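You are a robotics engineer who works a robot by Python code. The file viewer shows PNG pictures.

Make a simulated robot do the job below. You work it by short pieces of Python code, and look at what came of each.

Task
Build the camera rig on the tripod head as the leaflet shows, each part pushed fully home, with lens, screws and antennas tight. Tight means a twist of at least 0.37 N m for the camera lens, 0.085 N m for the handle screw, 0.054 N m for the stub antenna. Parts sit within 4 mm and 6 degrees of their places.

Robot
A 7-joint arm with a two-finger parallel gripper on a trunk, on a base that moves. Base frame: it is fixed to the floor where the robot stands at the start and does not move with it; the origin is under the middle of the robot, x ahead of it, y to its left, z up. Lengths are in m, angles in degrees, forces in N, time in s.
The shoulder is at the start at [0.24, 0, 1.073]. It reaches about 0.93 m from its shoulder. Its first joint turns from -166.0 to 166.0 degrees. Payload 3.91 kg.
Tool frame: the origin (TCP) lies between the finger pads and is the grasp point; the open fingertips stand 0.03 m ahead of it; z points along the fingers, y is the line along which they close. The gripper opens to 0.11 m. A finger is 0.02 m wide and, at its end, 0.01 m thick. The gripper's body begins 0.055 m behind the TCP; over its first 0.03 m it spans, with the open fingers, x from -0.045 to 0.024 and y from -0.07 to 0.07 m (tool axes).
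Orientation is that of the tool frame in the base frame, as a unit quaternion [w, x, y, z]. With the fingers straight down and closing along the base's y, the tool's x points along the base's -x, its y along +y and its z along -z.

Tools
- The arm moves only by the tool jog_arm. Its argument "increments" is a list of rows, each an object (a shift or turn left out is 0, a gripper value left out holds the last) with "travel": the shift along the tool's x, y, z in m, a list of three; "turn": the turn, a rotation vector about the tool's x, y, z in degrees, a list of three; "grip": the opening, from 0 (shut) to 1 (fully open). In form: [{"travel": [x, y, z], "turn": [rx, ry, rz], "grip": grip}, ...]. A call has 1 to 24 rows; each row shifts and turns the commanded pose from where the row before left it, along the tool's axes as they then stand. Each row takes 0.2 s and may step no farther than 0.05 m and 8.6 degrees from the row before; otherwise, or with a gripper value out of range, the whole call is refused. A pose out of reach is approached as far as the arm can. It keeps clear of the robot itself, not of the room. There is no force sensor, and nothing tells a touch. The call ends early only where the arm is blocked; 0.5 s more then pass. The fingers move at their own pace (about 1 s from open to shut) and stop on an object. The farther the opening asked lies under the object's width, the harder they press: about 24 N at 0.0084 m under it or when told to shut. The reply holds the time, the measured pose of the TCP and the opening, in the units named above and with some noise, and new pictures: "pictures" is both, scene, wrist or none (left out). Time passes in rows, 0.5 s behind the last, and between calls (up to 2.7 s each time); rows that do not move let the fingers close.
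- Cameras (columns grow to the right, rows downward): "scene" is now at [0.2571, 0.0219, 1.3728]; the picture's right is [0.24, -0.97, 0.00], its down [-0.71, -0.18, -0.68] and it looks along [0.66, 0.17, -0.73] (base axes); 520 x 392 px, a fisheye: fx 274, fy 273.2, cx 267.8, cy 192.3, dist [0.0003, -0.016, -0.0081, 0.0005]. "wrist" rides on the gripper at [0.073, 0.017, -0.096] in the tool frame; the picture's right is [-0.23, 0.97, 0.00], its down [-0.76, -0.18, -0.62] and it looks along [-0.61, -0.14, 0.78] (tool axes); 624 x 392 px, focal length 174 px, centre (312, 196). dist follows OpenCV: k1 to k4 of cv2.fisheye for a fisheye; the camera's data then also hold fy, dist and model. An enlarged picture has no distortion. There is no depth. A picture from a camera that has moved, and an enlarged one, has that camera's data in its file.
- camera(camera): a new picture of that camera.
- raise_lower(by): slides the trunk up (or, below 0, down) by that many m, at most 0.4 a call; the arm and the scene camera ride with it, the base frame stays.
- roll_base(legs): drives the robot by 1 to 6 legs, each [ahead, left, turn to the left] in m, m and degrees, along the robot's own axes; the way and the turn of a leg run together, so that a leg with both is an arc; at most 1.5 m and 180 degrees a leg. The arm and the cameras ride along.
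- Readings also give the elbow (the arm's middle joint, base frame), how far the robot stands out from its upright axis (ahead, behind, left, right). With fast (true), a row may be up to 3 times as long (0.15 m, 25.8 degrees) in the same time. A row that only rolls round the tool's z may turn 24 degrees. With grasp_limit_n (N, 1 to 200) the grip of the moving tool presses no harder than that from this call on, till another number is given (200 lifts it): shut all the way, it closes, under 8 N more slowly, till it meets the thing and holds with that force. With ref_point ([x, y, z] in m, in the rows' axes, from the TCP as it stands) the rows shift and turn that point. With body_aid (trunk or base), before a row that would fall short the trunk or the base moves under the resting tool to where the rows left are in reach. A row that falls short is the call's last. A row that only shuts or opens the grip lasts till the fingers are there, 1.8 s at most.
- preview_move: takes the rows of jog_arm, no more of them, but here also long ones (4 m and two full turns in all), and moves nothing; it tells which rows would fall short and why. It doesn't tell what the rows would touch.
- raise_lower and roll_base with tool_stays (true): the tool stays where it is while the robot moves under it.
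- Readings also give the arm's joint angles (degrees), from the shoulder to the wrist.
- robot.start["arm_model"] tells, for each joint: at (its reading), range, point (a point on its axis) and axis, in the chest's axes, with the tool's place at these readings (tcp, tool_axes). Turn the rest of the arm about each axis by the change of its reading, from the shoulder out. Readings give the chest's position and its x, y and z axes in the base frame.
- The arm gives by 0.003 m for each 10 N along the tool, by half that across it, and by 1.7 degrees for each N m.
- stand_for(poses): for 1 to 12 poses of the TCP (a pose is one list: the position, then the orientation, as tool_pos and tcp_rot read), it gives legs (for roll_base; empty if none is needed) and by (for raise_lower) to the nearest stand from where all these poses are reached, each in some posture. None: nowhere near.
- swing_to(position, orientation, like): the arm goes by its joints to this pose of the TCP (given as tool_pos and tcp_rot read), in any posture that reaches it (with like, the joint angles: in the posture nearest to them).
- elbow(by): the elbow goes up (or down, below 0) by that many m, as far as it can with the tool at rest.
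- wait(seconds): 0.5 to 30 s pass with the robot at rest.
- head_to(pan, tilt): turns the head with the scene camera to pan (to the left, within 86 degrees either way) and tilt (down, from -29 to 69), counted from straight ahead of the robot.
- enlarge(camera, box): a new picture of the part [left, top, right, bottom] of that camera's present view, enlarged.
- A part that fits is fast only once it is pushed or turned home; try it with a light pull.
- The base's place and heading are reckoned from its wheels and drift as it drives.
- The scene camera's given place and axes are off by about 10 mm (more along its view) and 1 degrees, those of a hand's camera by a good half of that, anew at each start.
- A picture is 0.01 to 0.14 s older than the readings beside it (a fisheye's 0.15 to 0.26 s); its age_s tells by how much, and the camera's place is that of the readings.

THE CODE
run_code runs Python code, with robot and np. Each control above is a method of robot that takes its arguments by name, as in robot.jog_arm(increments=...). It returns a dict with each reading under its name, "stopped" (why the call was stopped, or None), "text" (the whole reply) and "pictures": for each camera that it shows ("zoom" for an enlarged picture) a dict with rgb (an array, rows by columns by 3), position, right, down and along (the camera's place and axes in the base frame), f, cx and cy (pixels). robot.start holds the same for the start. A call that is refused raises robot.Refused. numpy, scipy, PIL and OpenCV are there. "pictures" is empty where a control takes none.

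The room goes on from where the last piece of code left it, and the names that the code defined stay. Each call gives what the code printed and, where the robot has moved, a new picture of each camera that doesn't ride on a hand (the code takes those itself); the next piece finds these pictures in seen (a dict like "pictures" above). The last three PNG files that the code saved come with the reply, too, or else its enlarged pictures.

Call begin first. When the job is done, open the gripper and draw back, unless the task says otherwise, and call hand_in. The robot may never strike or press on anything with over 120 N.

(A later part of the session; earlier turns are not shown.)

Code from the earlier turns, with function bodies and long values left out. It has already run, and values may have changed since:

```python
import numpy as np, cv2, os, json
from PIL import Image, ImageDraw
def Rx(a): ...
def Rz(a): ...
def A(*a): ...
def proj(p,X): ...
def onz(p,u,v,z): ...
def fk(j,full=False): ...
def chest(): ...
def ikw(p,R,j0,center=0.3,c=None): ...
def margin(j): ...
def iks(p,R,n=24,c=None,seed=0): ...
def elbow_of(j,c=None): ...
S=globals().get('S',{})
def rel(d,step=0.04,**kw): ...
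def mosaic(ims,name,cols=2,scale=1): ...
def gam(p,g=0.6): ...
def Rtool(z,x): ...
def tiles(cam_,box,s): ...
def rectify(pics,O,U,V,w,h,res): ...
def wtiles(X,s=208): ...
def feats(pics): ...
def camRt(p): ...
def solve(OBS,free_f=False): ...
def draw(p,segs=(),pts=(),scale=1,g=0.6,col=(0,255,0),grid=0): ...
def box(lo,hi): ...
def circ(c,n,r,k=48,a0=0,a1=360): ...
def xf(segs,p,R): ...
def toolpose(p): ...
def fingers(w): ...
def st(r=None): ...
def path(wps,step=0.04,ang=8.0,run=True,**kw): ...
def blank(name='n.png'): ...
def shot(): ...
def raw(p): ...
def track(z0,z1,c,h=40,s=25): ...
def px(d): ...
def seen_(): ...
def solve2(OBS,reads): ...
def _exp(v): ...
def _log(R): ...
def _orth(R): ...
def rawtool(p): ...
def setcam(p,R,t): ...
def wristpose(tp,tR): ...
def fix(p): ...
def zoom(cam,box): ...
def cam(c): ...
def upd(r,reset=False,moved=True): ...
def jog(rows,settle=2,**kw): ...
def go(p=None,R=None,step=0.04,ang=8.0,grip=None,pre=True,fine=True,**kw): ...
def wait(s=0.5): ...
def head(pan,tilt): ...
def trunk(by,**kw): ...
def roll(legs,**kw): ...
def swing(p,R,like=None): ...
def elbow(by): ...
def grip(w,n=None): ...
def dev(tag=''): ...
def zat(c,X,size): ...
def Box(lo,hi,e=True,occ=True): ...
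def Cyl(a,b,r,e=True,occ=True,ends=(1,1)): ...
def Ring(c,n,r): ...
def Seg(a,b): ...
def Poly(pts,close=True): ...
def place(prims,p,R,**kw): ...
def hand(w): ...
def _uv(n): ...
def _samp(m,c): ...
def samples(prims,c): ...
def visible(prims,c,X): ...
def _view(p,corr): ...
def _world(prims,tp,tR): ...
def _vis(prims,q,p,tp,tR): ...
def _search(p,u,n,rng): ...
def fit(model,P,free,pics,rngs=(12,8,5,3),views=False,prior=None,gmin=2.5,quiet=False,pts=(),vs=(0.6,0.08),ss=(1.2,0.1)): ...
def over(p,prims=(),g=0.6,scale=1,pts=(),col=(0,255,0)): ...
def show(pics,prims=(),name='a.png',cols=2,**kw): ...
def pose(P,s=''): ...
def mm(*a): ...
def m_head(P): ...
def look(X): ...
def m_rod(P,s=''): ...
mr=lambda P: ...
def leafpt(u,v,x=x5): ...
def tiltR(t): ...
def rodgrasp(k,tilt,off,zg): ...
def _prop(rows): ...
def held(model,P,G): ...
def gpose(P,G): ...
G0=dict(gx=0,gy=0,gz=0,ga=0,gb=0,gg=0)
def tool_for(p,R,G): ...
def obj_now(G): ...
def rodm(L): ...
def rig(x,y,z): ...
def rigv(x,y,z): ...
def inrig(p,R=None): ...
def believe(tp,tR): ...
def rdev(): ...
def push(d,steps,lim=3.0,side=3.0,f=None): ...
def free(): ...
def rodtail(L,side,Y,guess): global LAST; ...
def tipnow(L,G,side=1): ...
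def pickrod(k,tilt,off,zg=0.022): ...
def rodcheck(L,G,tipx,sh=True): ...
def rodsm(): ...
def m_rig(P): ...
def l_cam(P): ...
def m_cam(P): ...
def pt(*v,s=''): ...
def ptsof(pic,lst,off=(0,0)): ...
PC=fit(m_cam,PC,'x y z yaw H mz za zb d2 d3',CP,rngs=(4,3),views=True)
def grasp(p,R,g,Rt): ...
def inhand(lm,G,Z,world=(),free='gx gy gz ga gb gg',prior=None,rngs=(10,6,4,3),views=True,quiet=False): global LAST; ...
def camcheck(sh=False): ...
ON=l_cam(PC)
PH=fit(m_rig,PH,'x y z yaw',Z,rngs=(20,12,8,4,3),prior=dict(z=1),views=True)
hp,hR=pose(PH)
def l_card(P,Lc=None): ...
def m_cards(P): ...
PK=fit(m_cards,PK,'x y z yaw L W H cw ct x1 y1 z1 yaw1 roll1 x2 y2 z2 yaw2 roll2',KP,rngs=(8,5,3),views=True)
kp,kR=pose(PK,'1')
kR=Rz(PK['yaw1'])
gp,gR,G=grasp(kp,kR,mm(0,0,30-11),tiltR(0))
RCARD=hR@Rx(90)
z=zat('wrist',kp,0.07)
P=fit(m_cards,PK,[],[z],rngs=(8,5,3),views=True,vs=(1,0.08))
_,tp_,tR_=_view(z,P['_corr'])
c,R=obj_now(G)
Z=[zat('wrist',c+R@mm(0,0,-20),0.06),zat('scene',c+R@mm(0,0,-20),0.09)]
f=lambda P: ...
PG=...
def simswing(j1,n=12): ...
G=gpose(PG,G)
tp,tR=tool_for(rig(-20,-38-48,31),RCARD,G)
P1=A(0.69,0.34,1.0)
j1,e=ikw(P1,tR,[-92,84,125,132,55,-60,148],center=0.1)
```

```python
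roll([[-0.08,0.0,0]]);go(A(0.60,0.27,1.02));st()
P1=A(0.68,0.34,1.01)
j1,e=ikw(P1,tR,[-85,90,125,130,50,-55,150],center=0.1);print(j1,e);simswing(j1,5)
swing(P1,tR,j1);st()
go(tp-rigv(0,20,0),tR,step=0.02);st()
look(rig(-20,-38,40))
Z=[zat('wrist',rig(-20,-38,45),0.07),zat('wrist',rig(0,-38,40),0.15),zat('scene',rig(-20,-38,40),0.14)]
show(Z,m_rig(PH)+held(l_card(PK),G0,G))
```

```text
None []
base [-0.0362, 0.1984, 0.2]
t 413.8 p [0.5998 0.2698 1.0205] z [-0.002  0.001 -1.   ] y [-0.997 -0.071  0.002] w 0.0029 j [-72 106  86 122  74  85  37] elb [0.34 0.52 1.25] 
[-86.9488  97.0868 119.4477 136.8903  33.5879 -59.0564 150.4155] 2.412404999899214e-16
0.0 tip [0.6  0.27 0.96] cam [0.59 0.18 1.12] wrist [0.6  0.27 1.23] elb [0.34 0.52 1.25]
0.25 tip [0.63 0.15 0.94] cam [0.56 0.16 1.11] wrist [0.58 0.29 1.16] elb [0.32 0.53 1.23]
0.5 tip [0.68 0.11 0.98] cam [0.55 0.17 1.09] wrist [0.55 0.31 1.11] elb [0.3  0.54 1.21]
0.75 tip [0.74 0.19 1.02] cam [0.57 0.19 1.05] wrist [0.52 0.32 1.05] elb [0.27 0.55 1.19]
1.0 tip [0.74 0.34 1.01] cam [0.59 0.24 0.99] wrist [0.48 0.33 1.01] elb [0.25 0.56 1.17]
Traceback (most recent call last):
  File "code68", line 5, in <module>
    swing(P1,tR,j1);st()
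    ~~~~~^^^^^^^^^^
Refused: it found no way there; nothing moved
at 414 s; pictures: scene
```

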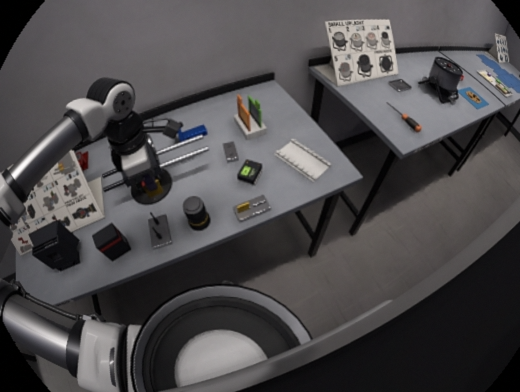

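```python
def fkw(j):
    cp,cR=chest();p,R=fk(j);return cp+cR@p,cR@R
def jswing(j1,ts=(0.33,0.75,1.0),last=None):
    j0=S['j'].copy()
    for t in ts:
        j=j0*(1-t)+np.array(j1)*t;p,R=fkw(j) if (t<1 or last is None) else last
        swing(p,R,j);st()
jswing(j1,last=(P1,tR))
```

```text
t 416.0 p [0.6275 0.1682 0.994 ] z [ 0.256 -0.634 -0.73 ] y [-0.879  0.161 -0.449] w 0.0029 j [-77 104  97 127  60  37  74] elb [0.31 0.53 1.23] 
t 418.5 p [0.6952 0.2185 1.0288] z [ 0.854 -0.505 -0.125] y [-0.253 -0.191 -0.948] w 0.0029 j [-82 101 112 133  45 -24 120] elb [0.28 0.55 1.2 ] 
t 420.5 p [0.68   0.3409 1.0108] z [0.998 0.065 0.002] y [ 0.002 -0.003 -1.   ] w 0.0029 j [-86  98 120 137  34 -60 149] elb [0.26 0.55 1.18]
at 421 s; pictures: scene
```

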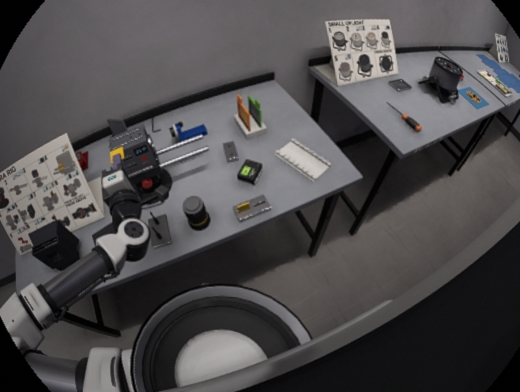

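```python
look(rig(-20,-38,40))
Z0=[zat('wrist',rig(0,-38,50),0.16),zat('scene',rig(0,-38,40),0.22)]
PH=fit(m_rig,PH,'x y z yaw',Z0,rngs=(20,12,8,4,3),prior=dict(z=0.7,yaw=.2),views=True);hp,hR=pose(PH);RCARD=hR@Rx(90)
tp,tR=tool_for(rig(-20,-38-42-8,31),RCARD,G)
go(tp-rigv(0,15,0),tR,step=0.02);go(tp,tR);st()
Z=[zat('wrist',rig(-20,-38,40),0.07),zat('wrist',rig(10,-38,40),0.15),zat('scene',rig(-20,-38,40),0.14)]
show(Z,m_rig(PH)+held(l_card(PK),G0,G))
```

```text
fit n 1719 med 0.57 inl 0.83 | x=818.60(0.62) y=329.10(0.59) z=870.56(0.45) yaw=-86.37(0.10)
   ('s', 13, 204) [ 0.59  0.13 -0.12  0.02 -0.08  0.01]
   ('v', 204) [-0.15 -0.03 -1.1   0.09  0.03 -0.02]
t 426.5 p [0.7114 0.341  0.9016] z [ 0.998  0.069 -0.003] y [-0.003  0.001 -1.   ] w 0.0029 j [-79  85 129 123  46 -61 146] elb [0.29 0.55 1.09]
at 427 s; pictures: scene, a.png
```

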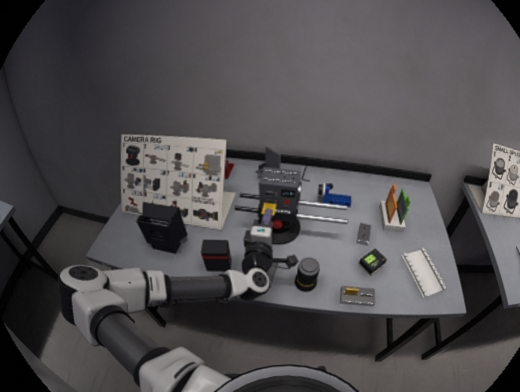

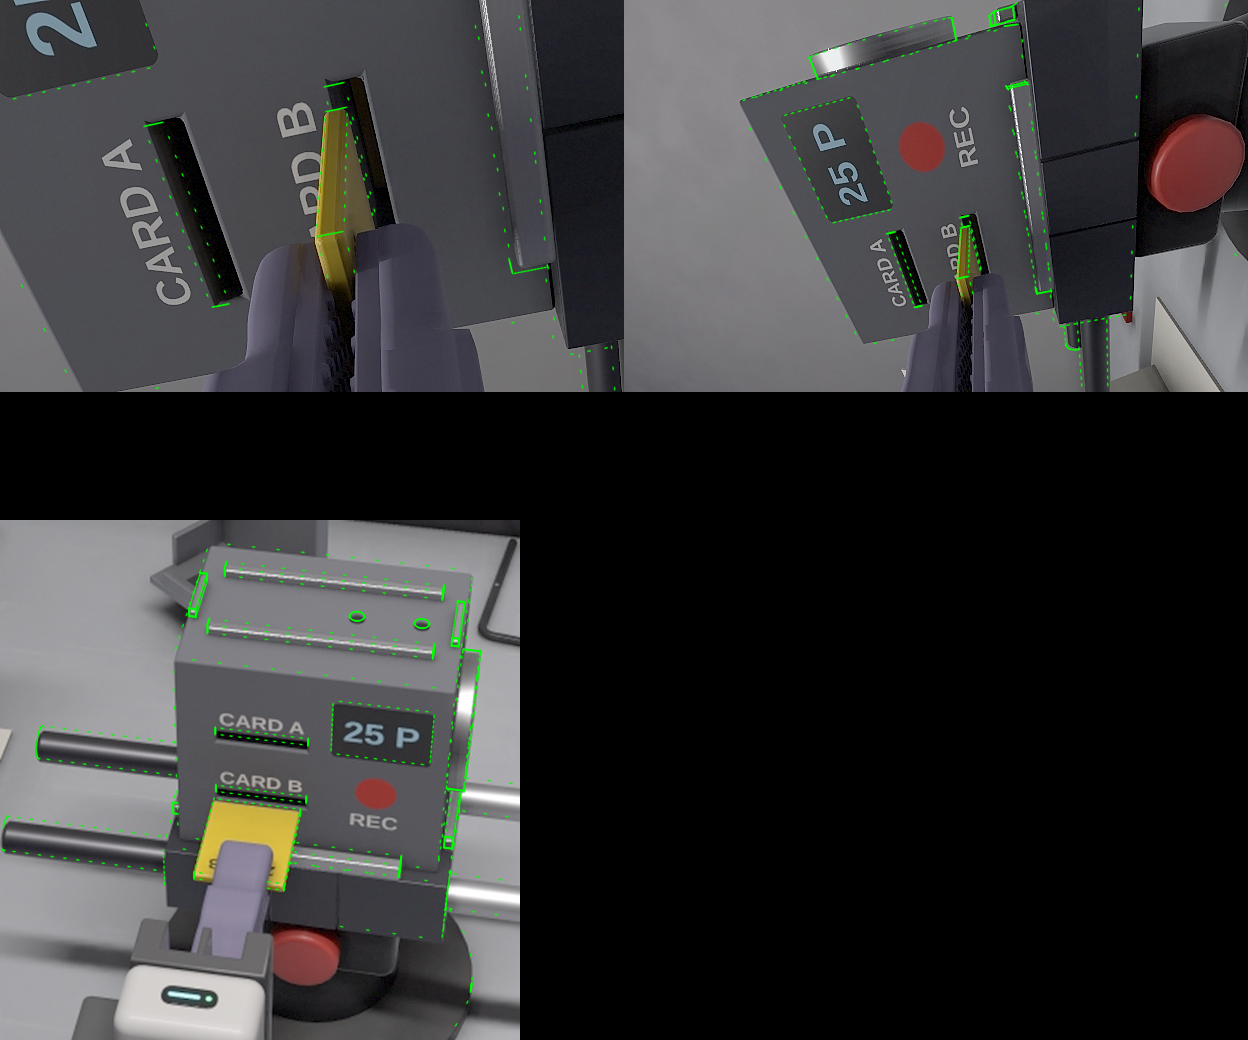

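```python
PCr=dict(PC,x=0,y=0,z=0,yaw=0,ch=7,cw=39.5,za=62,zb=30,cx=-20,**G0)
def f(P):
    global ON;ON=place(l_cam(P),*pose(P));return m_rig(PH)+held(l_card(PK),P,G)
P=fit(f,PCr,'',Z,rngs=(14,8,5),views=True,vs=(1,.1),quiet=True)
P=fit(f,PCr,'x y z yaw H za zb ch cw cx d0 d1 d2 d3 gx gy gz ga gb',Z+Z0,rngs=(12,8,5,3),views=True,vs=(1,.1),prior=dict(x=.6,y=.6,z=.6,yaw=.3,gx=.5,gy=.2,gz=.5,ga=.3,gb=.5))
show(Z[:2],f(P))
```

```text
fit n 3682 med 0.46 inl 0.88 | x=0.27(0.09) y=-0.33(0.18) z=1.31(0.15) yaw=0.08(0.10) H=98.38(0.14) za=61.32(0.17) zb=29.48(0.18) ch=6.38(0.16) cw=37.22(0.19) cx=-19.76(0.12) d0=8.17(0.14) d1=47.90(0.16) d2=58.33(0.20) d3=86.47(0.24) gx=0.17(0.14) gy=-0.08(0.10) gz=0.01(0.26) ga=0.07(0.19) gb=-0.36(0.20)
   ('s', 13, 204) [ 0.26  0.1   0.84  0.05 -0.07 -0.03]
   ('s', 13, 208) [-0.16 -0.25  1.52  0.05 -0.05 -0.01]
   ('v', 204) [-0.8  -0.44 -0.21  0.05  0.06  0.01]
   ('v', 208) [-0.75  0.14  1.58  0.11  0.02  0.03]
at 427 s; pictures: a.png
```

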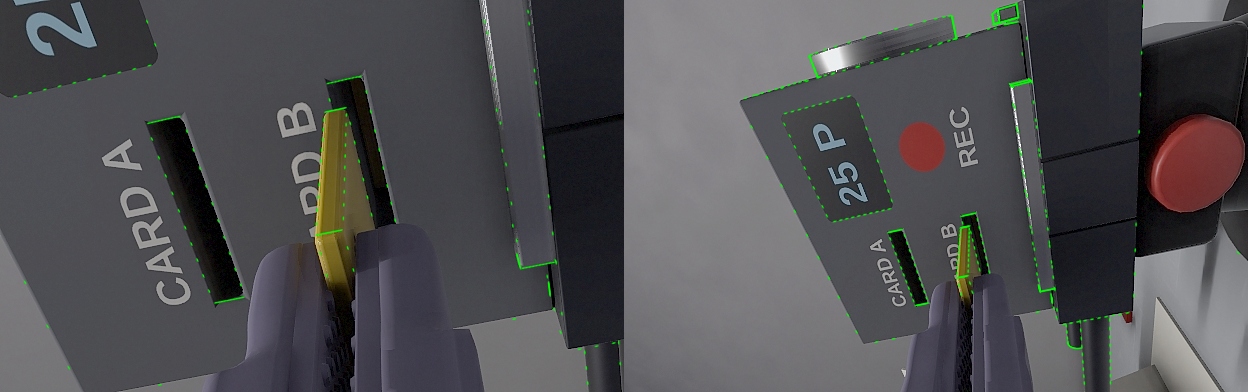

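```python
PC.update(H=99.7,mz=51.8,za=62.6,zb=30.8,ch=6.4,cw=37.2,cx=-19.6,d0=8.4,d1=48.1,d2=59.6,d3=87.8)
ON=place(l_cam(PC),mm(0,-.2,0),np.eye(3))
_,tp_,tR_=_view(Z[0],P['_corr']);G=gpose(P,G);believe(tp_,tR_);S['contact']=True
def cardcheck(zs,quiet=True):
    Z=[zat('wrist',rig(-20,-38,zs+6),0.07),zat('wrist',rig(10,-38,45),0.15)]
    G2,tp,tR=inhand(l_card(PK),G,Z,m_rig(PH),free='gx gy',prior=dict(gx=.3,gy=.15),rngs=(12,7,4,3),quiet=quiet)
    R=tR@G2[1];tip=inrig(tp+tR@G2[0]+R@mm(0,0,-42));return tip,np.degrees(_log(RCARD.T@R)).round(2),tp,tR
go(*tool_for(rig(-19.7,-38-42-3,30.3),RCARD,G),fine=False)
e=cardcheck(30);print(e[:2])
rel(rigv(-19.7-e[0][0],0,30.3-e[0][2]));e=cardcheck(30);print(e[:2]);believe(*e[2:])
t,ok=push([0,1,0],[2,2,2,3,5],lim=2.2,f=lambda:cardcheck(30)[:2]);show(*LAST)
```

```text
(array([-20.  , -41.08,  30.12]), array([0.02, 0.  , 0.1 ]))
(array([-20.05, -41.21,  30.07]), array([0.  , 0.01, 0.11]))
  in 2.0 dev [-0.4  0.1 -1.8] rot [ 0.13 -0.11  0.03] w 0.0029 (array([-21.45, -39.42,  30.05]), array([0.01, 0.05, 0.15]))
  in 4.0 dev [-0.7  0.6 -0.7] rot [ 0.03 -0.19  0.02] w 0.0029 (array([-20.53, -37.19,  30.11]), array([0.01, 0.03, 0.17]))
  in 6.0 dev [ 0.6  0.8 -1.4] rot [ 0.04 -0.15 -0.02] w 0.0029 (array([-20.49, -35.02,  30.66]), array([0.03, 0.03, 0.16]))
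  in 9.0 dev [ 0.9  0.6 -1.1] rot [-0.02 -0.1   0.11] w 0.0029 (array([-20.18, -31.94,  30.67]), array([0.03, 0.03, 0.16]))
  in 14.0 dev [ 0.5  0.4 -1.3] rot [ 0.1  -0.02 -0.29] w 0.0029 (array([-20.03, -26.99,  30.16]), array([ 0.02, -0.02,  0.16]))
at 432 s; pictures: scene, a.png
```

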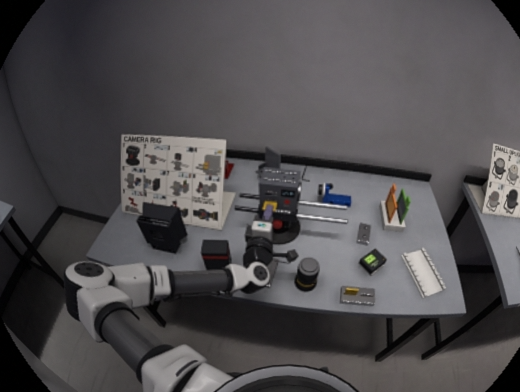

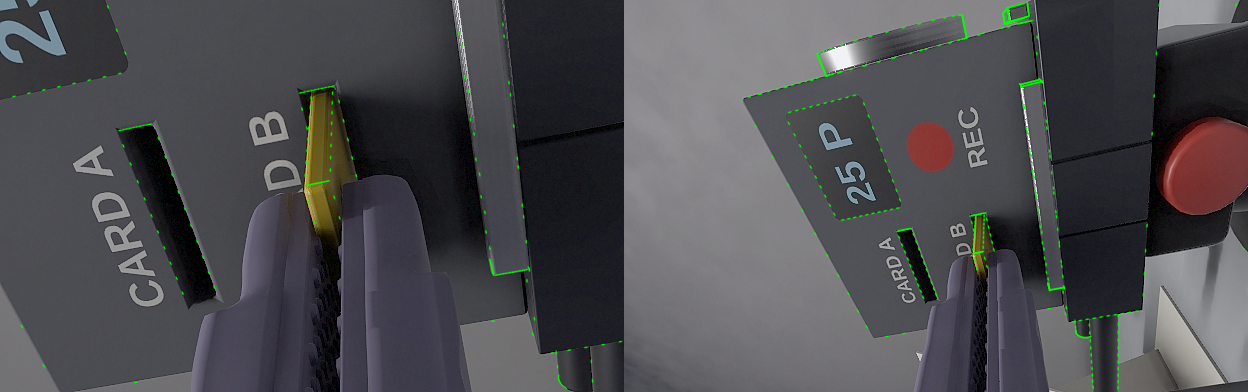

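```python
f=lambda:cardcheck(30)[0]
t,ok=push([0,1,0],[5,5,3,2,2,2,2,2],lim=2.5,f=f);show([LAST[0][0],zat('scene',rig(-20,-38,40),0.1)],LAST[1])
```

```text
in 5.0 dev [-0.2 -0.2 -1. ] rot [ 0.03 -0.05 -0.19] w 0.0029 [-20.02 -22.79  30.21]
  in 10.0 dev [ 1.1 -1.8 -1.5] rot [-0.02 -0.15 -0.06] w 0.0029 [-20.13 -19.24  30.26]
  in 13.0 dev [ 0.7 -1.  -1.7] rot [-0.02 -0.13  0.1 ] w 0.0029 [-20.02 -14.98  30.19]
  in 15.0 dev [ 1.3 -1.6 -1.7] rot [-0.01 -0.17  0.01] w 0.0029 [-20.03 -13.37  30.24]
  in 17.0 dev [ 1.4 -0.3 -1.2] rot [ 0.04 -0.07  0.1 ] w 0.0029 [-20.02 -11.2   30.21]
  in 19.0 dev [ 0.4 -2.1 -1.3] rot [-0.04 -0.09  0.13] w 0.0029 [-20.06 -10.14  30.28]
  in 21.0 dev [ 0.4 -4.  -1.3] rot [-0.04 -0.1   0.15] w 0.0029 [-20.11  -9.78  30.38]
  stop: lag
at 437 s; pictures: scene, a.png
```

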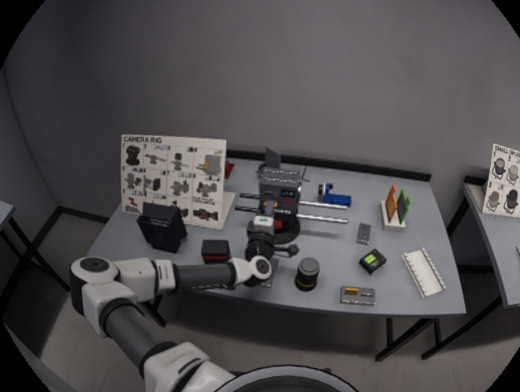

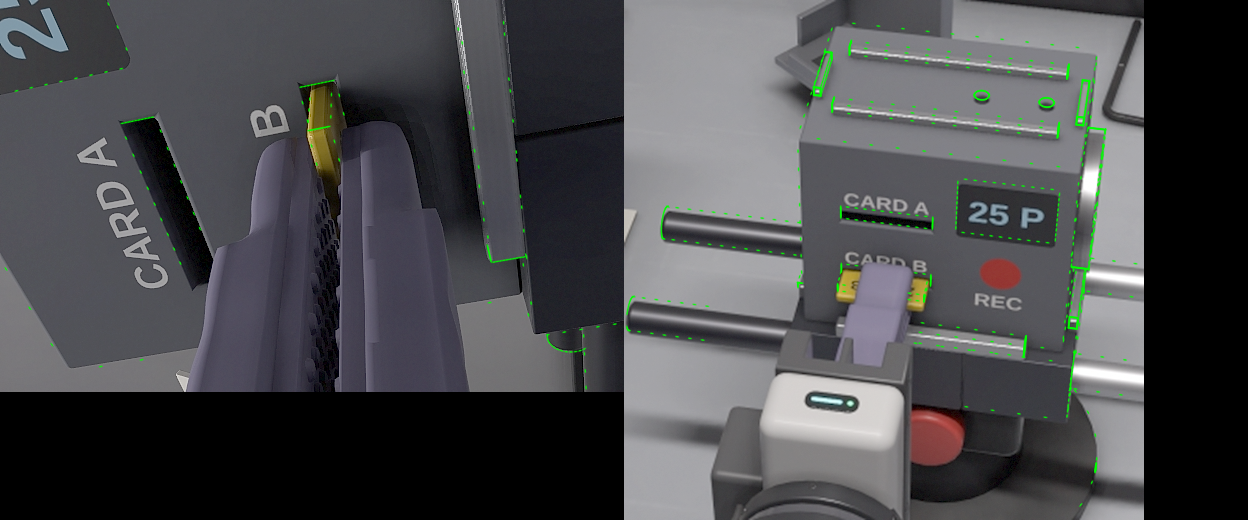

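```python
push([0,1,0],[2],lim=9,f=f);push([0,-1,0],[4,2,1,1],lim=2.5,f=f);blank()
```

```text
in 2.0 dev [ 0.4 -5.9 -1.3] rot [-0.06 -0.12  0.14] w 0.0029 [-20.21  -9.05  30.49]
  in 4.0 dev [ 0.4 -1.9 -1.2] rot [-0.04 -0.11  0.19] w 0.0029 [-20.04  -9.98  30.28]
  in 6.0 dev [ 0.4  0.  -1.3] rot [-0.03 -0.1   0.09] w 0.0029 [-19.95 -10.44  30.2 ]
  in 7.0 dev [-0.1  0.6 -1.4] rot [ 0.14 -0.07 -0.17] w 0.0029 [-19.99 -10.52  30.19]
  in 8.0 dev [-0.2  1.5 -1.4] rot [ 0.17 -0.07 -0.23] w 0.0029 [-19.95 -10.84  30.13]
at 441 s; pictures: scene, n.png
```

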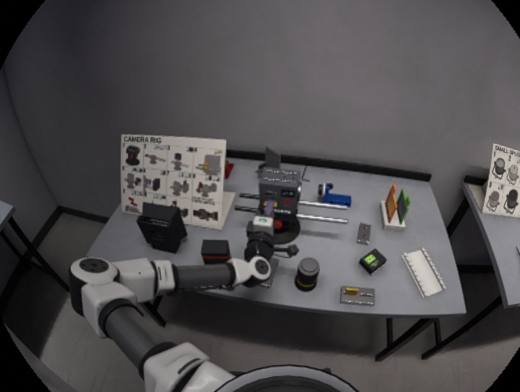

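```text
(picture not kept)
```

```python
rel(rigv(0,2,0));grip(0.014);free();rel(rigv(0,-60,0),step=0.02)
RH=S['R'].copy();print(tR)
RH=tR.copy()
CARDS=place(l_card(PK),mm(-20,-52,30.2),Rx(90));ON=place(l_cam(PC),mm(0,-.2,0),np.eye(3))+CARDS
kp,kR=pose(PK,'2');kR=Rz(PK['yaw2']+180)
gp,gR,G=grasp(kp,kR,mm(0,0,30-11),tiltR(0))
Rm=Rtool([0.7,0,-0.7],[-1,0,-1])
wps=[(A(0.68,0.30,0.97),RH),(A(0.66,0.22,0.97),Rm),(gp+A(0,0,0.12),gR)]
def simpath(wps,n=4):
    j=S['j'].copy();p,R=S['p'],S['R']
    for p1,R1 in wps:
        rr=_log(R.T@R1)
        for t in np.linspace(0,1,n*4+1)[1:]:
            j,e=ikw(p+(p1-p)*t,R@_exp(rr*t),j,center=0.02)
            if round(t*n*4)%4==0: print(j.round(0),round(e,4),elbow_of(j).round(2))
        p,R=p1,R1
simpath(wps,2);print(path(wps,run=False))
```

```text
[[ 0.0674 -0.002   0.9977]
 [-0.9977 -0.0013  0.0674]
 [ 0.0012 -1.     -0.002 ]]
[-82.  88. 128. 131.  43. -63. 151.] 0.0 [0.28 0.55 1.11]
[-80.  92. 125. 136.  36. -67. 153.] 0.0 [0.29 0.55 1.14]
[-65. 124. 131. 141.  18. -53. 172.] 0.0064 [0.35 0.47 1.33]
[-14. 124. 147. 147. -15.  -7. 172.] 0.5166 [0.51 0.26 1.32]
[-61. 107.  99. 133. 104.  57. 147.] 0.0 [0.4  0.49 1.25]
[-42.  91.  91. 120.  90.  88. 172.] 0.0859 [0.49 0.42 1.15]
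would fall short: row 4, 5, 6, 7, 8, 9 (row 4: joint 2, 7 at its end (1 is at the shoulder); short by 0.021 m and 26.0 degrees; another posture of the arm reaches the last pose; with body_aid the robot looks for a place from which the rows are in reach)
at 444 s; pictures: scene
```

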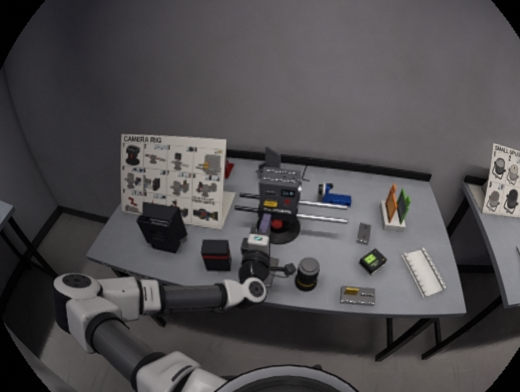

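```python
go(P1,RH);JH=S['j'].copy();st()
kR=Rz(PK['yaw2']);gp,gR,G=grasp(kp,kR,mm(0,0,30-11),tiltR(0))
P0=A(0.60,0.27,1.02);j0,e=ikw(P0,gR,[-72,106,86,122,74,85,37],center=0.0);print(j0,e)
jswing(j0,ts=(0.25,0.67,1.0),last=(P0,gR))
grip(0.016);path([(gp+A(0,0,0.12),gR)]);go(gp+A(0,0,0.018),gR);st()
WHICH='2';z=zat('wrist',kp,0.07);P=fit(m_cards,PK,[],[z],rngs=(15,8,5,3),views=True,vs=(1.5,0.08));show([z],m_cards(PK))
```

```text
t 445.6 p [0.6806 0.3403 1.0098] z [ 0.998  0.067 -0.003] y [-0.003 -0.003 -1.   ] w 0.0139 j [-86  98 120 137  34 -60 149] elb [0.26 0.56 1.18] 
[-72.0218 105.8349  86.445  121.9069  74.671   84.6211  36.8168] 3.290442104242131e-08
t 447.6 p [0.6936 0.2192 1.0283] z [ 0.854 -0.504 -0.13 ] y [-0.26  -0.198 -0.945] w 0.0139 j [-82 101 112 133  44 -24 120] elb [0.28 0.55 1.2 ] 
t 450.1 p [0.6275 0.1675 0.9896] z [ 0.258 -0.634 -0.729] y [-0.88   0.158 -0.449] w 0.0139 j [-77 103  97 127  62  37  73] elb [0.32 0.54 1.22] 
t 452.3 p [0.6003 0.2697 1.0195] z [ 0.001 -0.002 -1.   ] y [-0.998 -0.065 -0.001] w 0.0139 j [-72 106  86 122  74  85  37] elb [0.34 0.52 1.25] 
t 457.2 p [0.6021 0.074  0.8318] z [-0.    -0.004 -1.   ] y [-0.998 -0.066  0.001] w 0.0161 j [-38  95 110 118  95  70   7] elb [0.51 0.4  1.16] 
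fit n 72 med 0.55 inl 0.89 | 
   ('v', 237) [ 0.06 -0.23  0.13 -0.01 -0.    0.01]
at 457 s; pictures: scene, a.png
```

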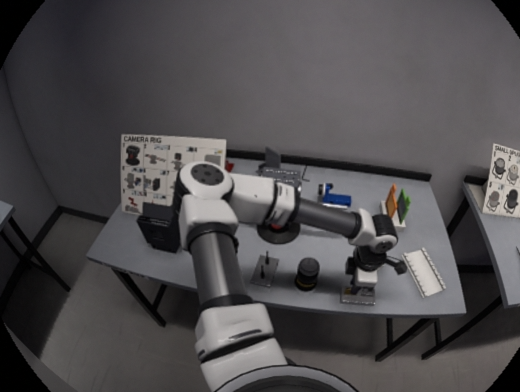

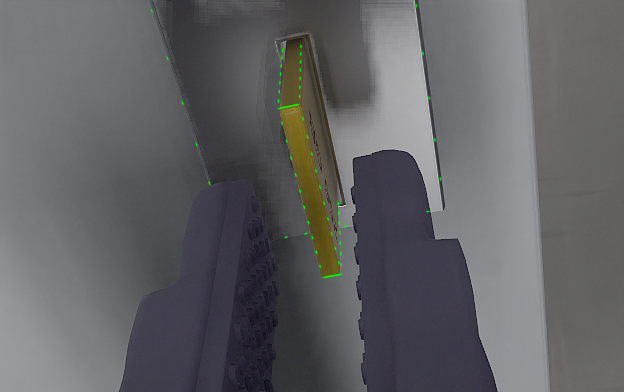

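```python
_,tp_,tR_=_view(z,P['_corr']);believe(tp_,tR_)
go(gp,gR,step=0.006,fine=False);print(grip(0));dev()
rel([0,0,0.025],step=0.005);dev();rel([0,0,0.03])
c,R=obj_now(G);Z=[zat('wrist',c+R@mm(0,0,-20),0.06)]
PG=fit(lambda P:held(l_card(PK),P,G),G0,'gx gy gz ga gb',Z,rngs=(12,8,5,3),prior=dict(gx=.7,gy=.3,gz=.7,ga=.5,gb=1));G=gpose(PG,G)
go(A(0.61,0.08,0.98));go(P0,gR)
jswing(JH,last=(P1,RH))
tp,tR=tool_for(rig(-19.9,-38-42-8,62.1),RCARD,G)
go(tp-rigv(0,15,0),tR,step=0.02);go(tp,tR);st()
Z=[zat('wrist',rig(-20,-38,68),0.07),zat('wrist',rig(10,-38,45),0.15),zat('scene',rig(-20,-38,50),0.14)]
G2,tp_,tR_=inhand(l_card(PK),G,Z,m_rig(PH),free='gx gy gz gb',prior=dict(gx=.4,gy=.15,gz=.4,gb=.4),rngs=(16,10,6,3));show(Z[:2],LAST[1])
```

```text
0.003
 dev mm [-0.7  0.1 -0.2] rot [-0.01 -0.04 -0.04] w 0.003
 dev mm [ 0.7 -0.2 -1.3] rot [ 0.18 -0.1   0.  ] w 0.003
fit n 49 med 0.43 inl 0.92 | gx=-0.61(0.30) gy=-0.01(0.15) gz=-0.27(0.61) ga=0.09(0.31) gb=-0.28(0.28)
t 468.3 p [0.6289 0.1679 0.9949] z [ 0.256 -0.635 -0.729] y [-0.878  0.163 -0.45 ] w 0.003 j [-77 102  96 127  62  38  74] elb [0.31 0.54 1.22] 
t 470.7 p [0.6938 0.2184 1.0247] z [ 0.852 -0.506 -0.13 ] y [-0.26  -0.196 -0.946] w 0.003 j [-82 100 112 133  46 -24 120] elb [0.28 0.55 1.2 ] 
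t 472.7 p [0.6802 0.3404 1.0092] z [ 0.998  0.063 -0.005] y [-0.005 -0.002 -1.   ] w 0.003 j [-86 100 120 137  33 -60 148] elb [0.26 0.55 1.19] 
t 476.1 p [0.7106 0.342  0.9327] z [ 0.998  0.057 -0.003] y [-0.003  0.005 -1.   ] w 0.003 j [-80  91 127 126  42 -60 146] elb [0.29 0.55 1.12] 
fit n 1755 med 0.45 inl 0.89 | gx=0.36(0.14) gy=-0.07(0.08) gz=-0.12(0.26) gb=0.09(0.21)
   ('s', 13, 251) [-0.13  0.08  2.33  0.03 -0.02 -0.02]
   ('v', 251) [-0.83  0.54  0.72  0.04  0.03  0.02]
part (array([-20.39, -89.16,  62.85]), array([89.89,  0.12, -0.38]))
at 476 s; pictures: scene, a.png
```

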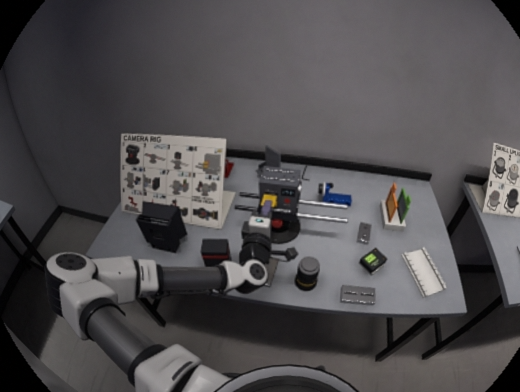

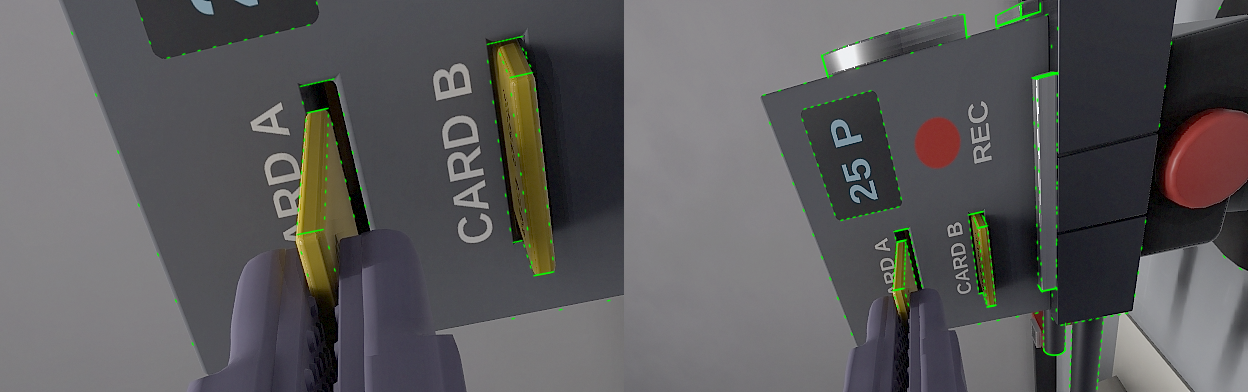

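```python
G=G2;believe(tp_,tR_);S['contact']=True
go(*tool_for(rig(-20,-38-42-3,62.1),RCARD,G),fine=False)
e=cardcheck(62);print(e[:2])
rel(rigv(-20-e[0][0],0,62.1-e[0][2]));e=cardcheck(62);print(e[:2]);believe(*e[2:])
f=lambda:cardcheck(62)[0]
t,ok=push([0,1,0],[2,2,2,3,5,5,5],lim=2.6,f=f)
if ok:
    push([0,1,0],[4,2,2,2,2,2],lim=5,f=f)
    push([0,-1,0],[4,2,1,1],lim=1.5,f=f)
show([LAST[0][0]],LAST[1])
```

```text
(array([-20.08, -40.51,  63.13]), array([-0.  ,  0.02, -0.  ]))
(array([-20.21, -40.42,  61.93]), array([-0.01,  0.03, -0.01]))
  in 2.0 dev [ 0.8  0.1 -0.4] rot [-0.12 -0.04  0.14] w 0.003 [-20.61 -38.75  61.91]
  in 4.0 dev [ 0.5  0.3 -1.6] rot [-0.22 -0.07  0.12] w 0.003 [-20.67 -36.75  61.9 ]
  in 6.0 dev [ 0.2 -0.5 -1.2] rot [-0.09 -0.05  0.07] w 0.003 [-20.7  -34.84  61.92]
  in 9.0 dev [-0.   0.3 -1.6] rot [-0.15 -0.16  0.11] w 0.003 [-20.48 -31.74  61.94]
  in 14.0 dev [ 0.6 -0.1 -1.2] rot [-0.09 -0.13  0.19] w 0.003 [-20.21 -26.78  62.2 ]
  in 19.0 dev [ 0.9 -1.6 -0.6] rot [-0.19 -0.15  0.28] w 0.003 [-20.18 -22.06  62.23]
  in 24.0 dev [ 1.  -3.2 -0.9] rot [-0.14 -0.22  0.2 ] w 0.003 [-20.22 -18.5   62.2 ]
  stop: lag
at 483 s; pictures: scene, a.png
```

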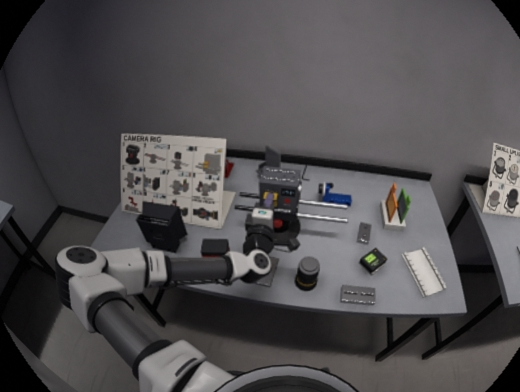

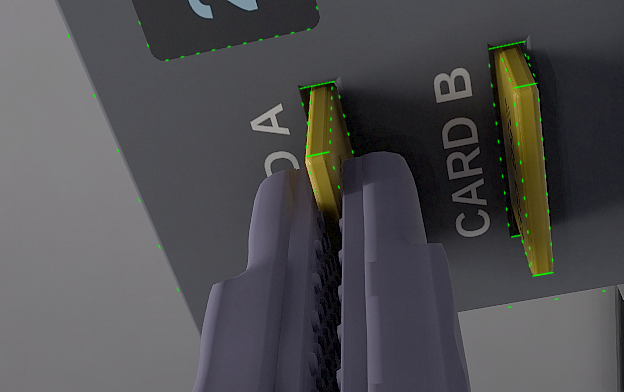

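```python
push([0,1,0],[2,2,2,2,2,2,2],lim=5.5,f=f)
push([0,-1,0],[4,2,1,1],lim=1.2,f=f)
show([LAST[0][0]],LAST[1])
```

```text
in 2.0 dev [ 0.7 -2.  -1.1] rot [-0.12 -0.22  0.31] w 0.003 [-20.21 -16.29  62.22]
  in 4.0 dev [ 0.8 -1.7 -1.8] rot [-0.13 -0.13  0.28] w 0.003 [-20.17 -14.1   62.21]
  in 6.0 dev [ 0.8 -2.4 -0.4] rot [ 0.04 -0.14  0.15] w 0.003 [-20.22 -12.46  62.15]
  in 8.0 dev [ 0.2 -2.9 -0.1] rot [-0.14 -0.18  0.1 ] w 0.003 [-20.25 -10.94  62.2 ]
  in 10.0 dev [ 0.4 -3.8 -1.4] rot [ 0.03 -0.18  0.1 ] w 0.003 [-20.24  -9.18  62.15]
  in 12.0 dev [ 0.4 -5.7 -1.4] rot [ 0.03 -0.2   0.13] w 0.003 [-20.38  -8.55  62.09]
  stop: lag
  in 4.0 dev [ 0.5 -1.7 -1.5] rot [ 0.05 -0.19  0.19] w 0.003 [-20.17  -9.43  62.12]
  in 6.0 dev [ 0.4  0.2 -1.5] rot [ 0.09 -0.15  0.05] w 0.003 [-20.11  -9.92  62.1 ]
  in 7.0 dev [ 0.4  1.1 -1.5] rot [ 0.1  -0.13  0.16] w 0.003 [-20.07 -10.19  62.07]
  in 8.0 dev [ 1.   1.8 -1.9] rot [ 0.13 -0.03  0.07] w 0.003 [-20.12 -11.25  62.05]
  stop: lag
at 490 s; pictures: scene, a.png
```

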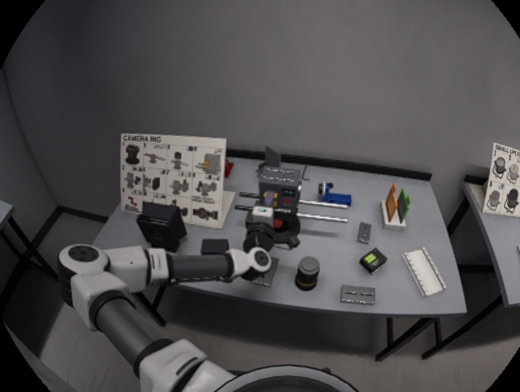

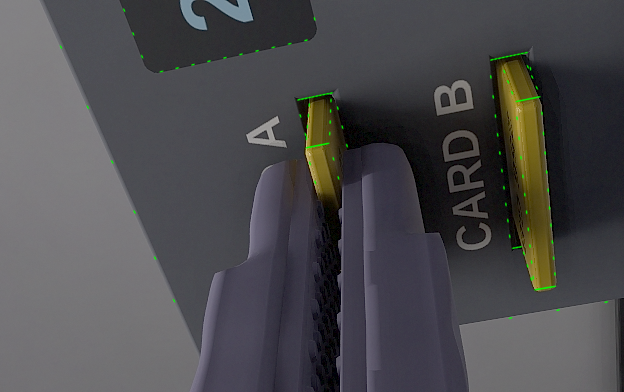

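```python
push([0,1,0],[3,3,2.5],lim=9,f=f);rel(rigv(0,-5.5,0));print(rdev())
grip(0.014);free();rel(rigv(0,-30,0),step=0.01);go(S['p']+rigv(0,0,-16))
def fc(P):
    global ON;ON=place(l_cam(PC),mm(0,-.2,0),np.eye(3))+place(l_card(PK),mm(P['xb'],P['yb'],30.2),Rx(90))+place(l_card(PK),mm(P['xa'],P['ya'],62.1),Rx(90));return m_rig(PH)
Z=[zat('wrist',rig(-20,-45,46),0.07),zat('wrist',rig(10,-38,45),0.15),zat('scene',rig(-20,-38,50),0.14)]
PCD=fit(fc,dict(xa=-20,xb=-20,ya=-52,yb=-52),'xa xb ya yb',Z,rngs=(10,6,3),views=True,vs=(1.5,.1));show([Z[0],Z[2]],fc(PCD))
```

```text
in 3.0 dev [ 1.1 -1.6 -1.1] rot [-0.05 -0.05  0.09] w 0.003 [-20.18 -10.75  62.09]
  in 6.0 dev [ 0.1 -3.8 -0.2] rot [-0.06 -0.08  0.22] w 0.003 [-20.21  -9.18  62.16]
  in 8.5 dev [ 0.1 -6.1 -0.1] rot [-0.09 -0.1   0.24] w 0.003 [-20.41  -8.38  62.12]
(array([ 0.1954, -0.3374, -1.5098]), array([-0.0083, -0.1796,  0.2216]))
fit n 1769 med 0.45 inl 0.87 | xa=-19.75(0.17) xb=-19.82(0.22) ya=-52.15(0.35) yb=-52.93(0.62)
   ('s', 13, 277) [-0.45  0.07  1.74  0.02 -0.05 -0.01]
   ('v', 277) [ 0.02  0.39  1.55  0.   -0.05  0.03]
at 497 s; pictures: scene, a.png
```

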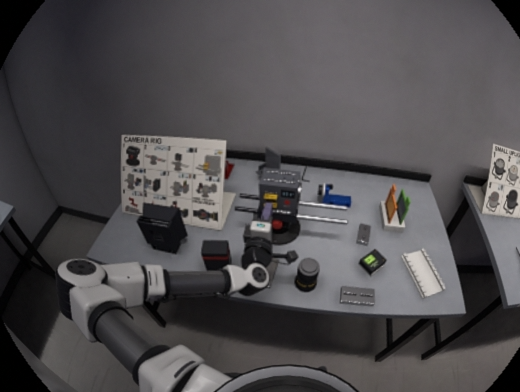

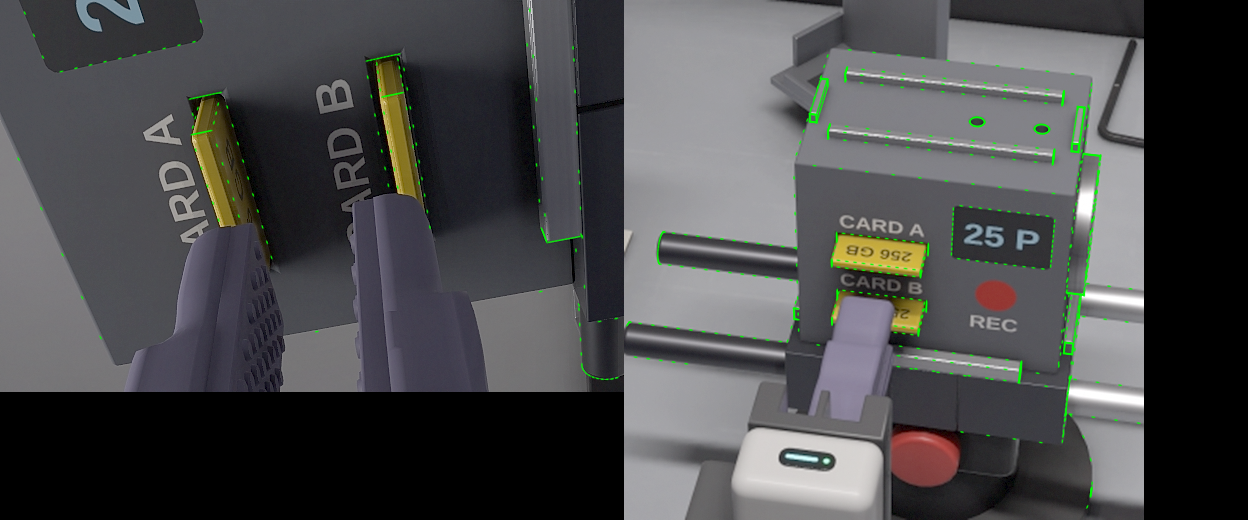

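```python
_,tp_,tR_=_view(Z[0],PCD['_corr']);believe(tp_,tR_)
grip(0);go(rig(-20,-53-30-4,26.5),RH,fine=False)
push([0,1,0],[3,2,2,2,2,1],lim=5.3)
rel(rigv(0,-25,0),step=0.01);free();grip(0.014);go(rig(-20,-99,46),RH)
Z=[zat('wrist',rig(-20,-45,46),0.07),zat('wrist',rig(10,-38,45),0.15),zat('scene',rig(-20,-38,50),0.14)]
PCD=fit(fc,dict(xa=-20,xb=-20,ya=-52,yb=-52),'xa xb ya yb',Z,rngs=(10,6,3),views=True,vs=(1.5,.1));show([Z[0]],fc(PCD))
```

```text
in 3.0 dev [-0.3  0.3 -0.7] rot [-0.14 -0.05 -0.1 ] w 0.0 
  in 5.0 dev [ 0.3 -0.6 -1. ] rot [-0.17 -0.05 -0.17] w 0.0 
  in 7.0 dev [ 0.7 -3.  -0.3] rot [-0.23 -0.07 -0.33] w 0.0 
  in 9.0 dev [ 0.8 -4.8 -0.8] rot [-0.09 -0.05 -0.46] w 0.0 
  in 11.0 dev [ 0.9 -6.5 -1. ] rot [-0.07 -0.05 -0.37] w 0.0 
  stop: lag
fit n 1800 med 0.44 inl 0.86 | xa=-19.75(0.17) xb=-19.69(0.23) ya=-52.10(0.35) yb=-52.43(0.62)
   ('s', 13, 286) [-0.37  0.07  1.69  0.02 -0.05 -0.01]
   ('v', 286) [-0.35  0.09 -0.11 -0.04  0.01 -0.01]
at 506 s; pictures: scene, a.png
```

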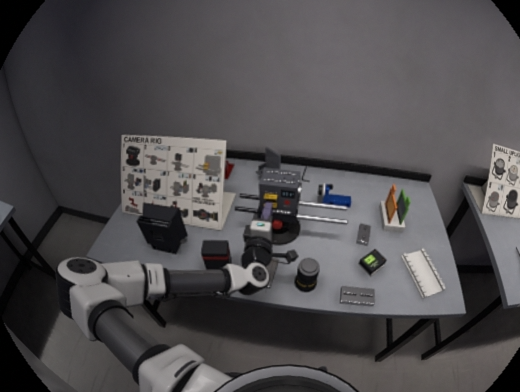

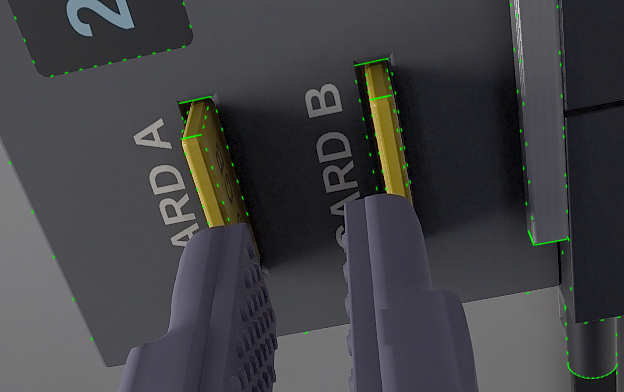

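```python
ON=place(l_cam(PC),mm(0,-.2,0),np.eye(3))+place(l_card(PK),mm(-19.8,-52.2,30.2),Rx(90))+place(l_card(PK),mm(-19.8,-52.2,62.1),Rx(90))
RL=Rtool([1,0,0],[0,0,1])
path([(A(0.67,0.33,0.96),RH)]);roll([[-0.07,0,0]]);st()
wps=[(A(0.60,0.30,0.96),RL),(A(0.56,0.21,0.93),RL),(A(0.535,0.21,0.86),RL)]
simpath(wps,1);path(wps);st()
look(A(0.625,0.21,0.79))
LP=[zat('wrist',A(0.625,0.21,0.795),0.11),zat('scene',A(0.625,0.21,0.795),0.14)]
show(LP)
```

```text
None []
base [-0.1087, 0.2019, 0.1]
t 509.0 p [0.5977 0.3246 0.9573] z [ 0.998  0.064 -0.007] y [-0.007 -0.003 -1.   ] w 0.014 j [-84  92 128 135  41 -64 149] elb [0.2  0.56 1.14] 
[-101.   63.  117.  136.   35.  -41.   93.] 0.0 [0.1  0.51 0.97]
[-95.  58. 130. 140.  47. -55.  94.] 0.0 [0.13 0.49 0.94]
[-95.  60. 142. 134.  62. -58.  80.] 0.0 [0.13 0.5  0.94]
t 512.9 p [0.5359 0.2088 0.8606] z [1.    0.002 0.006] y [ 0.002 -1.     0.   ] w 0.014 j [-105   53  143  134   64  -49   86] elb [0.08 0.46 0.91]
at 515 s; pictures: scene, a.png
```

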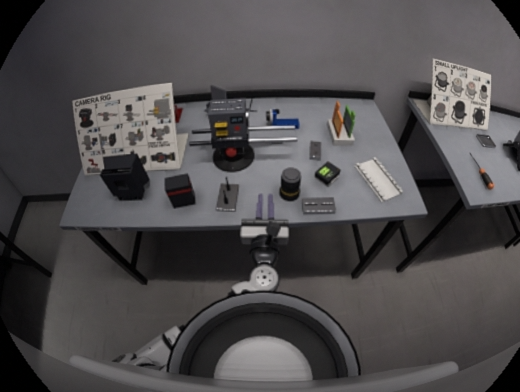

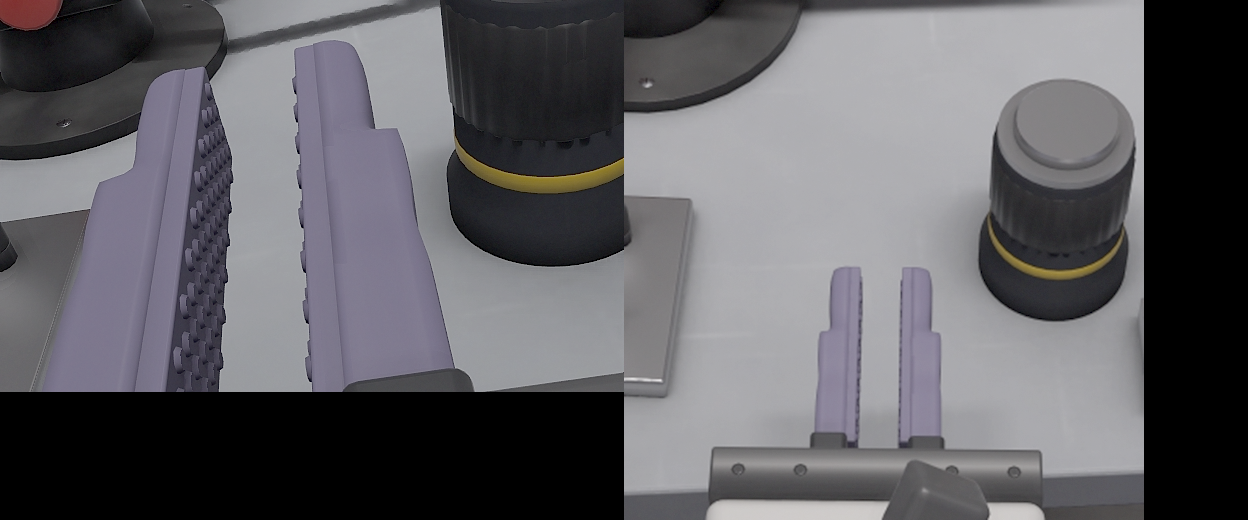

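```python
ps=cam('scene')
for n,(u,v) in dict(lens=(290,191),cards=(318,207),ant=(227,198),batt=(181,199),head=(233,157),rx=(327,176),screws=(315,152)).items(): print(n,onz(ps,u,v,0.749))
import glob
fs=sorted(glob.glob('pics/*_scene*'),key=os.path.getmtime);print(fs[-12:])
print(ps['position'],ps['along'],S['r']['head pan, tilt'],S['r']['robot x, y, heading'])
show([ps],m_rig(PH)+m_cards(PK),scale=2)
```

```text
lens [0.6673 0.1342 0.749 ]
cards [0.6069 0.0496 0.749 ]
ant [0.6368 0.3319 0.749 ]
batt [0.6299 0.4824 0.749 ]
head [0.8156 0.33   0.749 ]
rx [0.7328 0.0065 0.749 ]
screws [0.8463 0.0366 0.749 ]
['pics/1039_scene.png', 'pics/001_scene.json', 'pics/552_scene.json', 'pics/828_scene.json', 'pics/691_scene.json', 'pics/814_scene.png', 'pics/951_scene.json', 'pics/733_scene.png', 'pics/683_scene.json', 'pics/683_scene.png', 'pics/961_scene.json', 'pics/793_scene.json']
[0.1428 0.1967 1.441 ] [ 0.5994  0.009  -0.8004] [0.9, 53.1] [-0.1087, 0.2019, 0.1]
at 515 s; pictures: a.png
```

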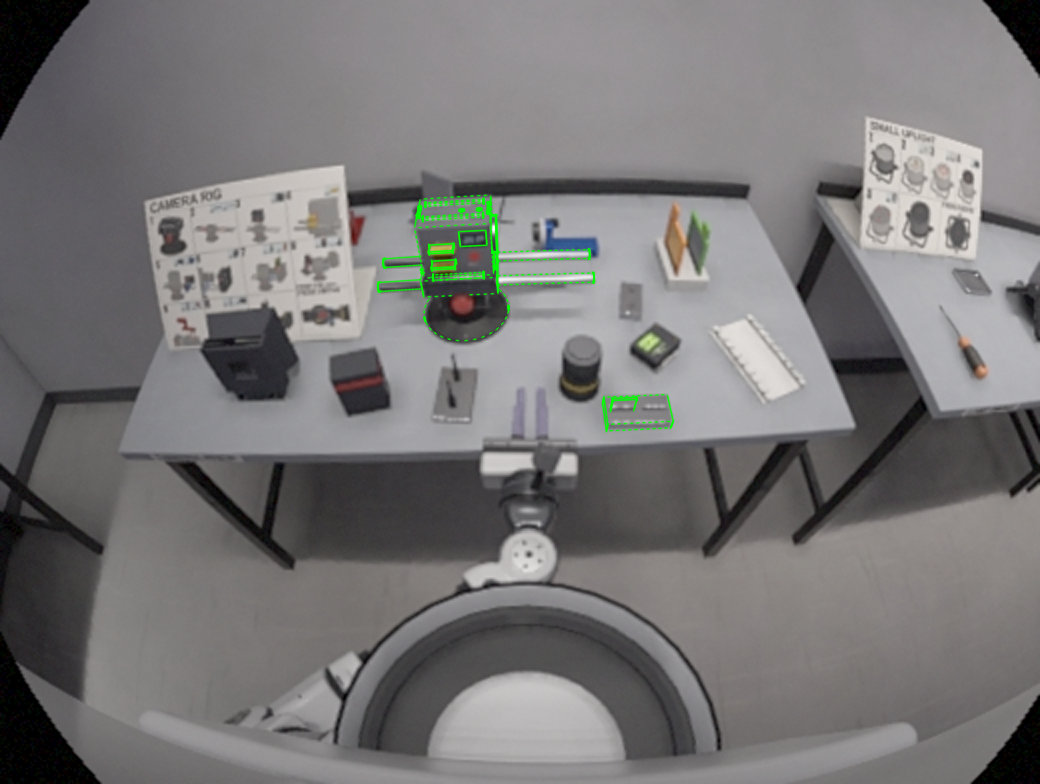

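```python
fs=sorted(glob.glob('pics/*.json'),key=lambda f:int(os.path.basename(f).split('_')[0]))
sc=[f for f in fs if 'scene' in f];print(len(sc),sc[-8:],[f for f in fs[-22:]])
def loadp(f):
    d=json.load(open(f));d={k:(np.array(v) if isinstance(v,list) else v) for k,v in d.items()};d['rgb']=np.array(Image.open(f.replace('.json','.png')).convert('RGB'));return d
d=loadp(sc[-1]);print({k:v for k,v in d.items() if k!='rgb'})
ims=[]
for f in sc[-8:]:
    d=loadp(f);im=draw(d,[circ(A(0.625,0.21,0.749),[0,0,1],0.03)],scale=2,g=0.8);q=(proj(d,A(0.64,0.18,0.78))*2).astype(int)
    ims.append(np.pad(im,((200,200),(200,200),(0,0)))[q[1]+50:q[1]+350,q[0]+50:q[0]+350])
mosaic(ims,'a.png',4)
```

```text
180 ['pics/1173_scene.json', 'pics/1187_scene.json', 'pics/1189_scene.json', 'pics/1192_scene.json', 'pics/1197_scene.json', 'pics/1201_scene.json', 'pics/1203_scene.json', 'pics/1204_scene.json'] ['pics/1179_wrist.json', 'pics/1180_wrist.json', 'pics/1181_wrist.json', 'pics/1182_wrist.json', 'pics/1183_wrist.json', 'pics/1184_wrist.json', 'pics/1185_zoom.json', 'pics/1186_zoom.json', 'pics/1187_scene.json', 'pics/1188_zoom.json', 'pics/1189_scene.json', 'pics/1191_wrist.json', 'pics/1192_scene.json', 'pics/1194_wrist.json', 'pics/1196_wrist.json', 'pics/1197_scene.json', 'pics/1199_wrist.json', 'pics/1200_zoom.json', 'pics/1201_scene.json', 'pics/1202_zoom.json', 'pics/1203_scene.json', 'pics/1204_scene.json']
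{'position': array([0.1452, 0.2017, 1.4377]), 'right': array([ 0.0205, -0.9998,  0.    ]), 'down': array([-0.7991, -0.0164, -0.6009]), 'along': array([ 0.6008,  0.0123, -0.7993]), 'f': 274.0, 'cx': 267.8, 'cy': 192.3, 'fy': 273.2, 'dist': array([ 0.0003, -0.016 , -0.0081,  0.0005]), 'model': 'fisheye', 'age_s': 0.237}
at 515 s; pictures: a.png
```

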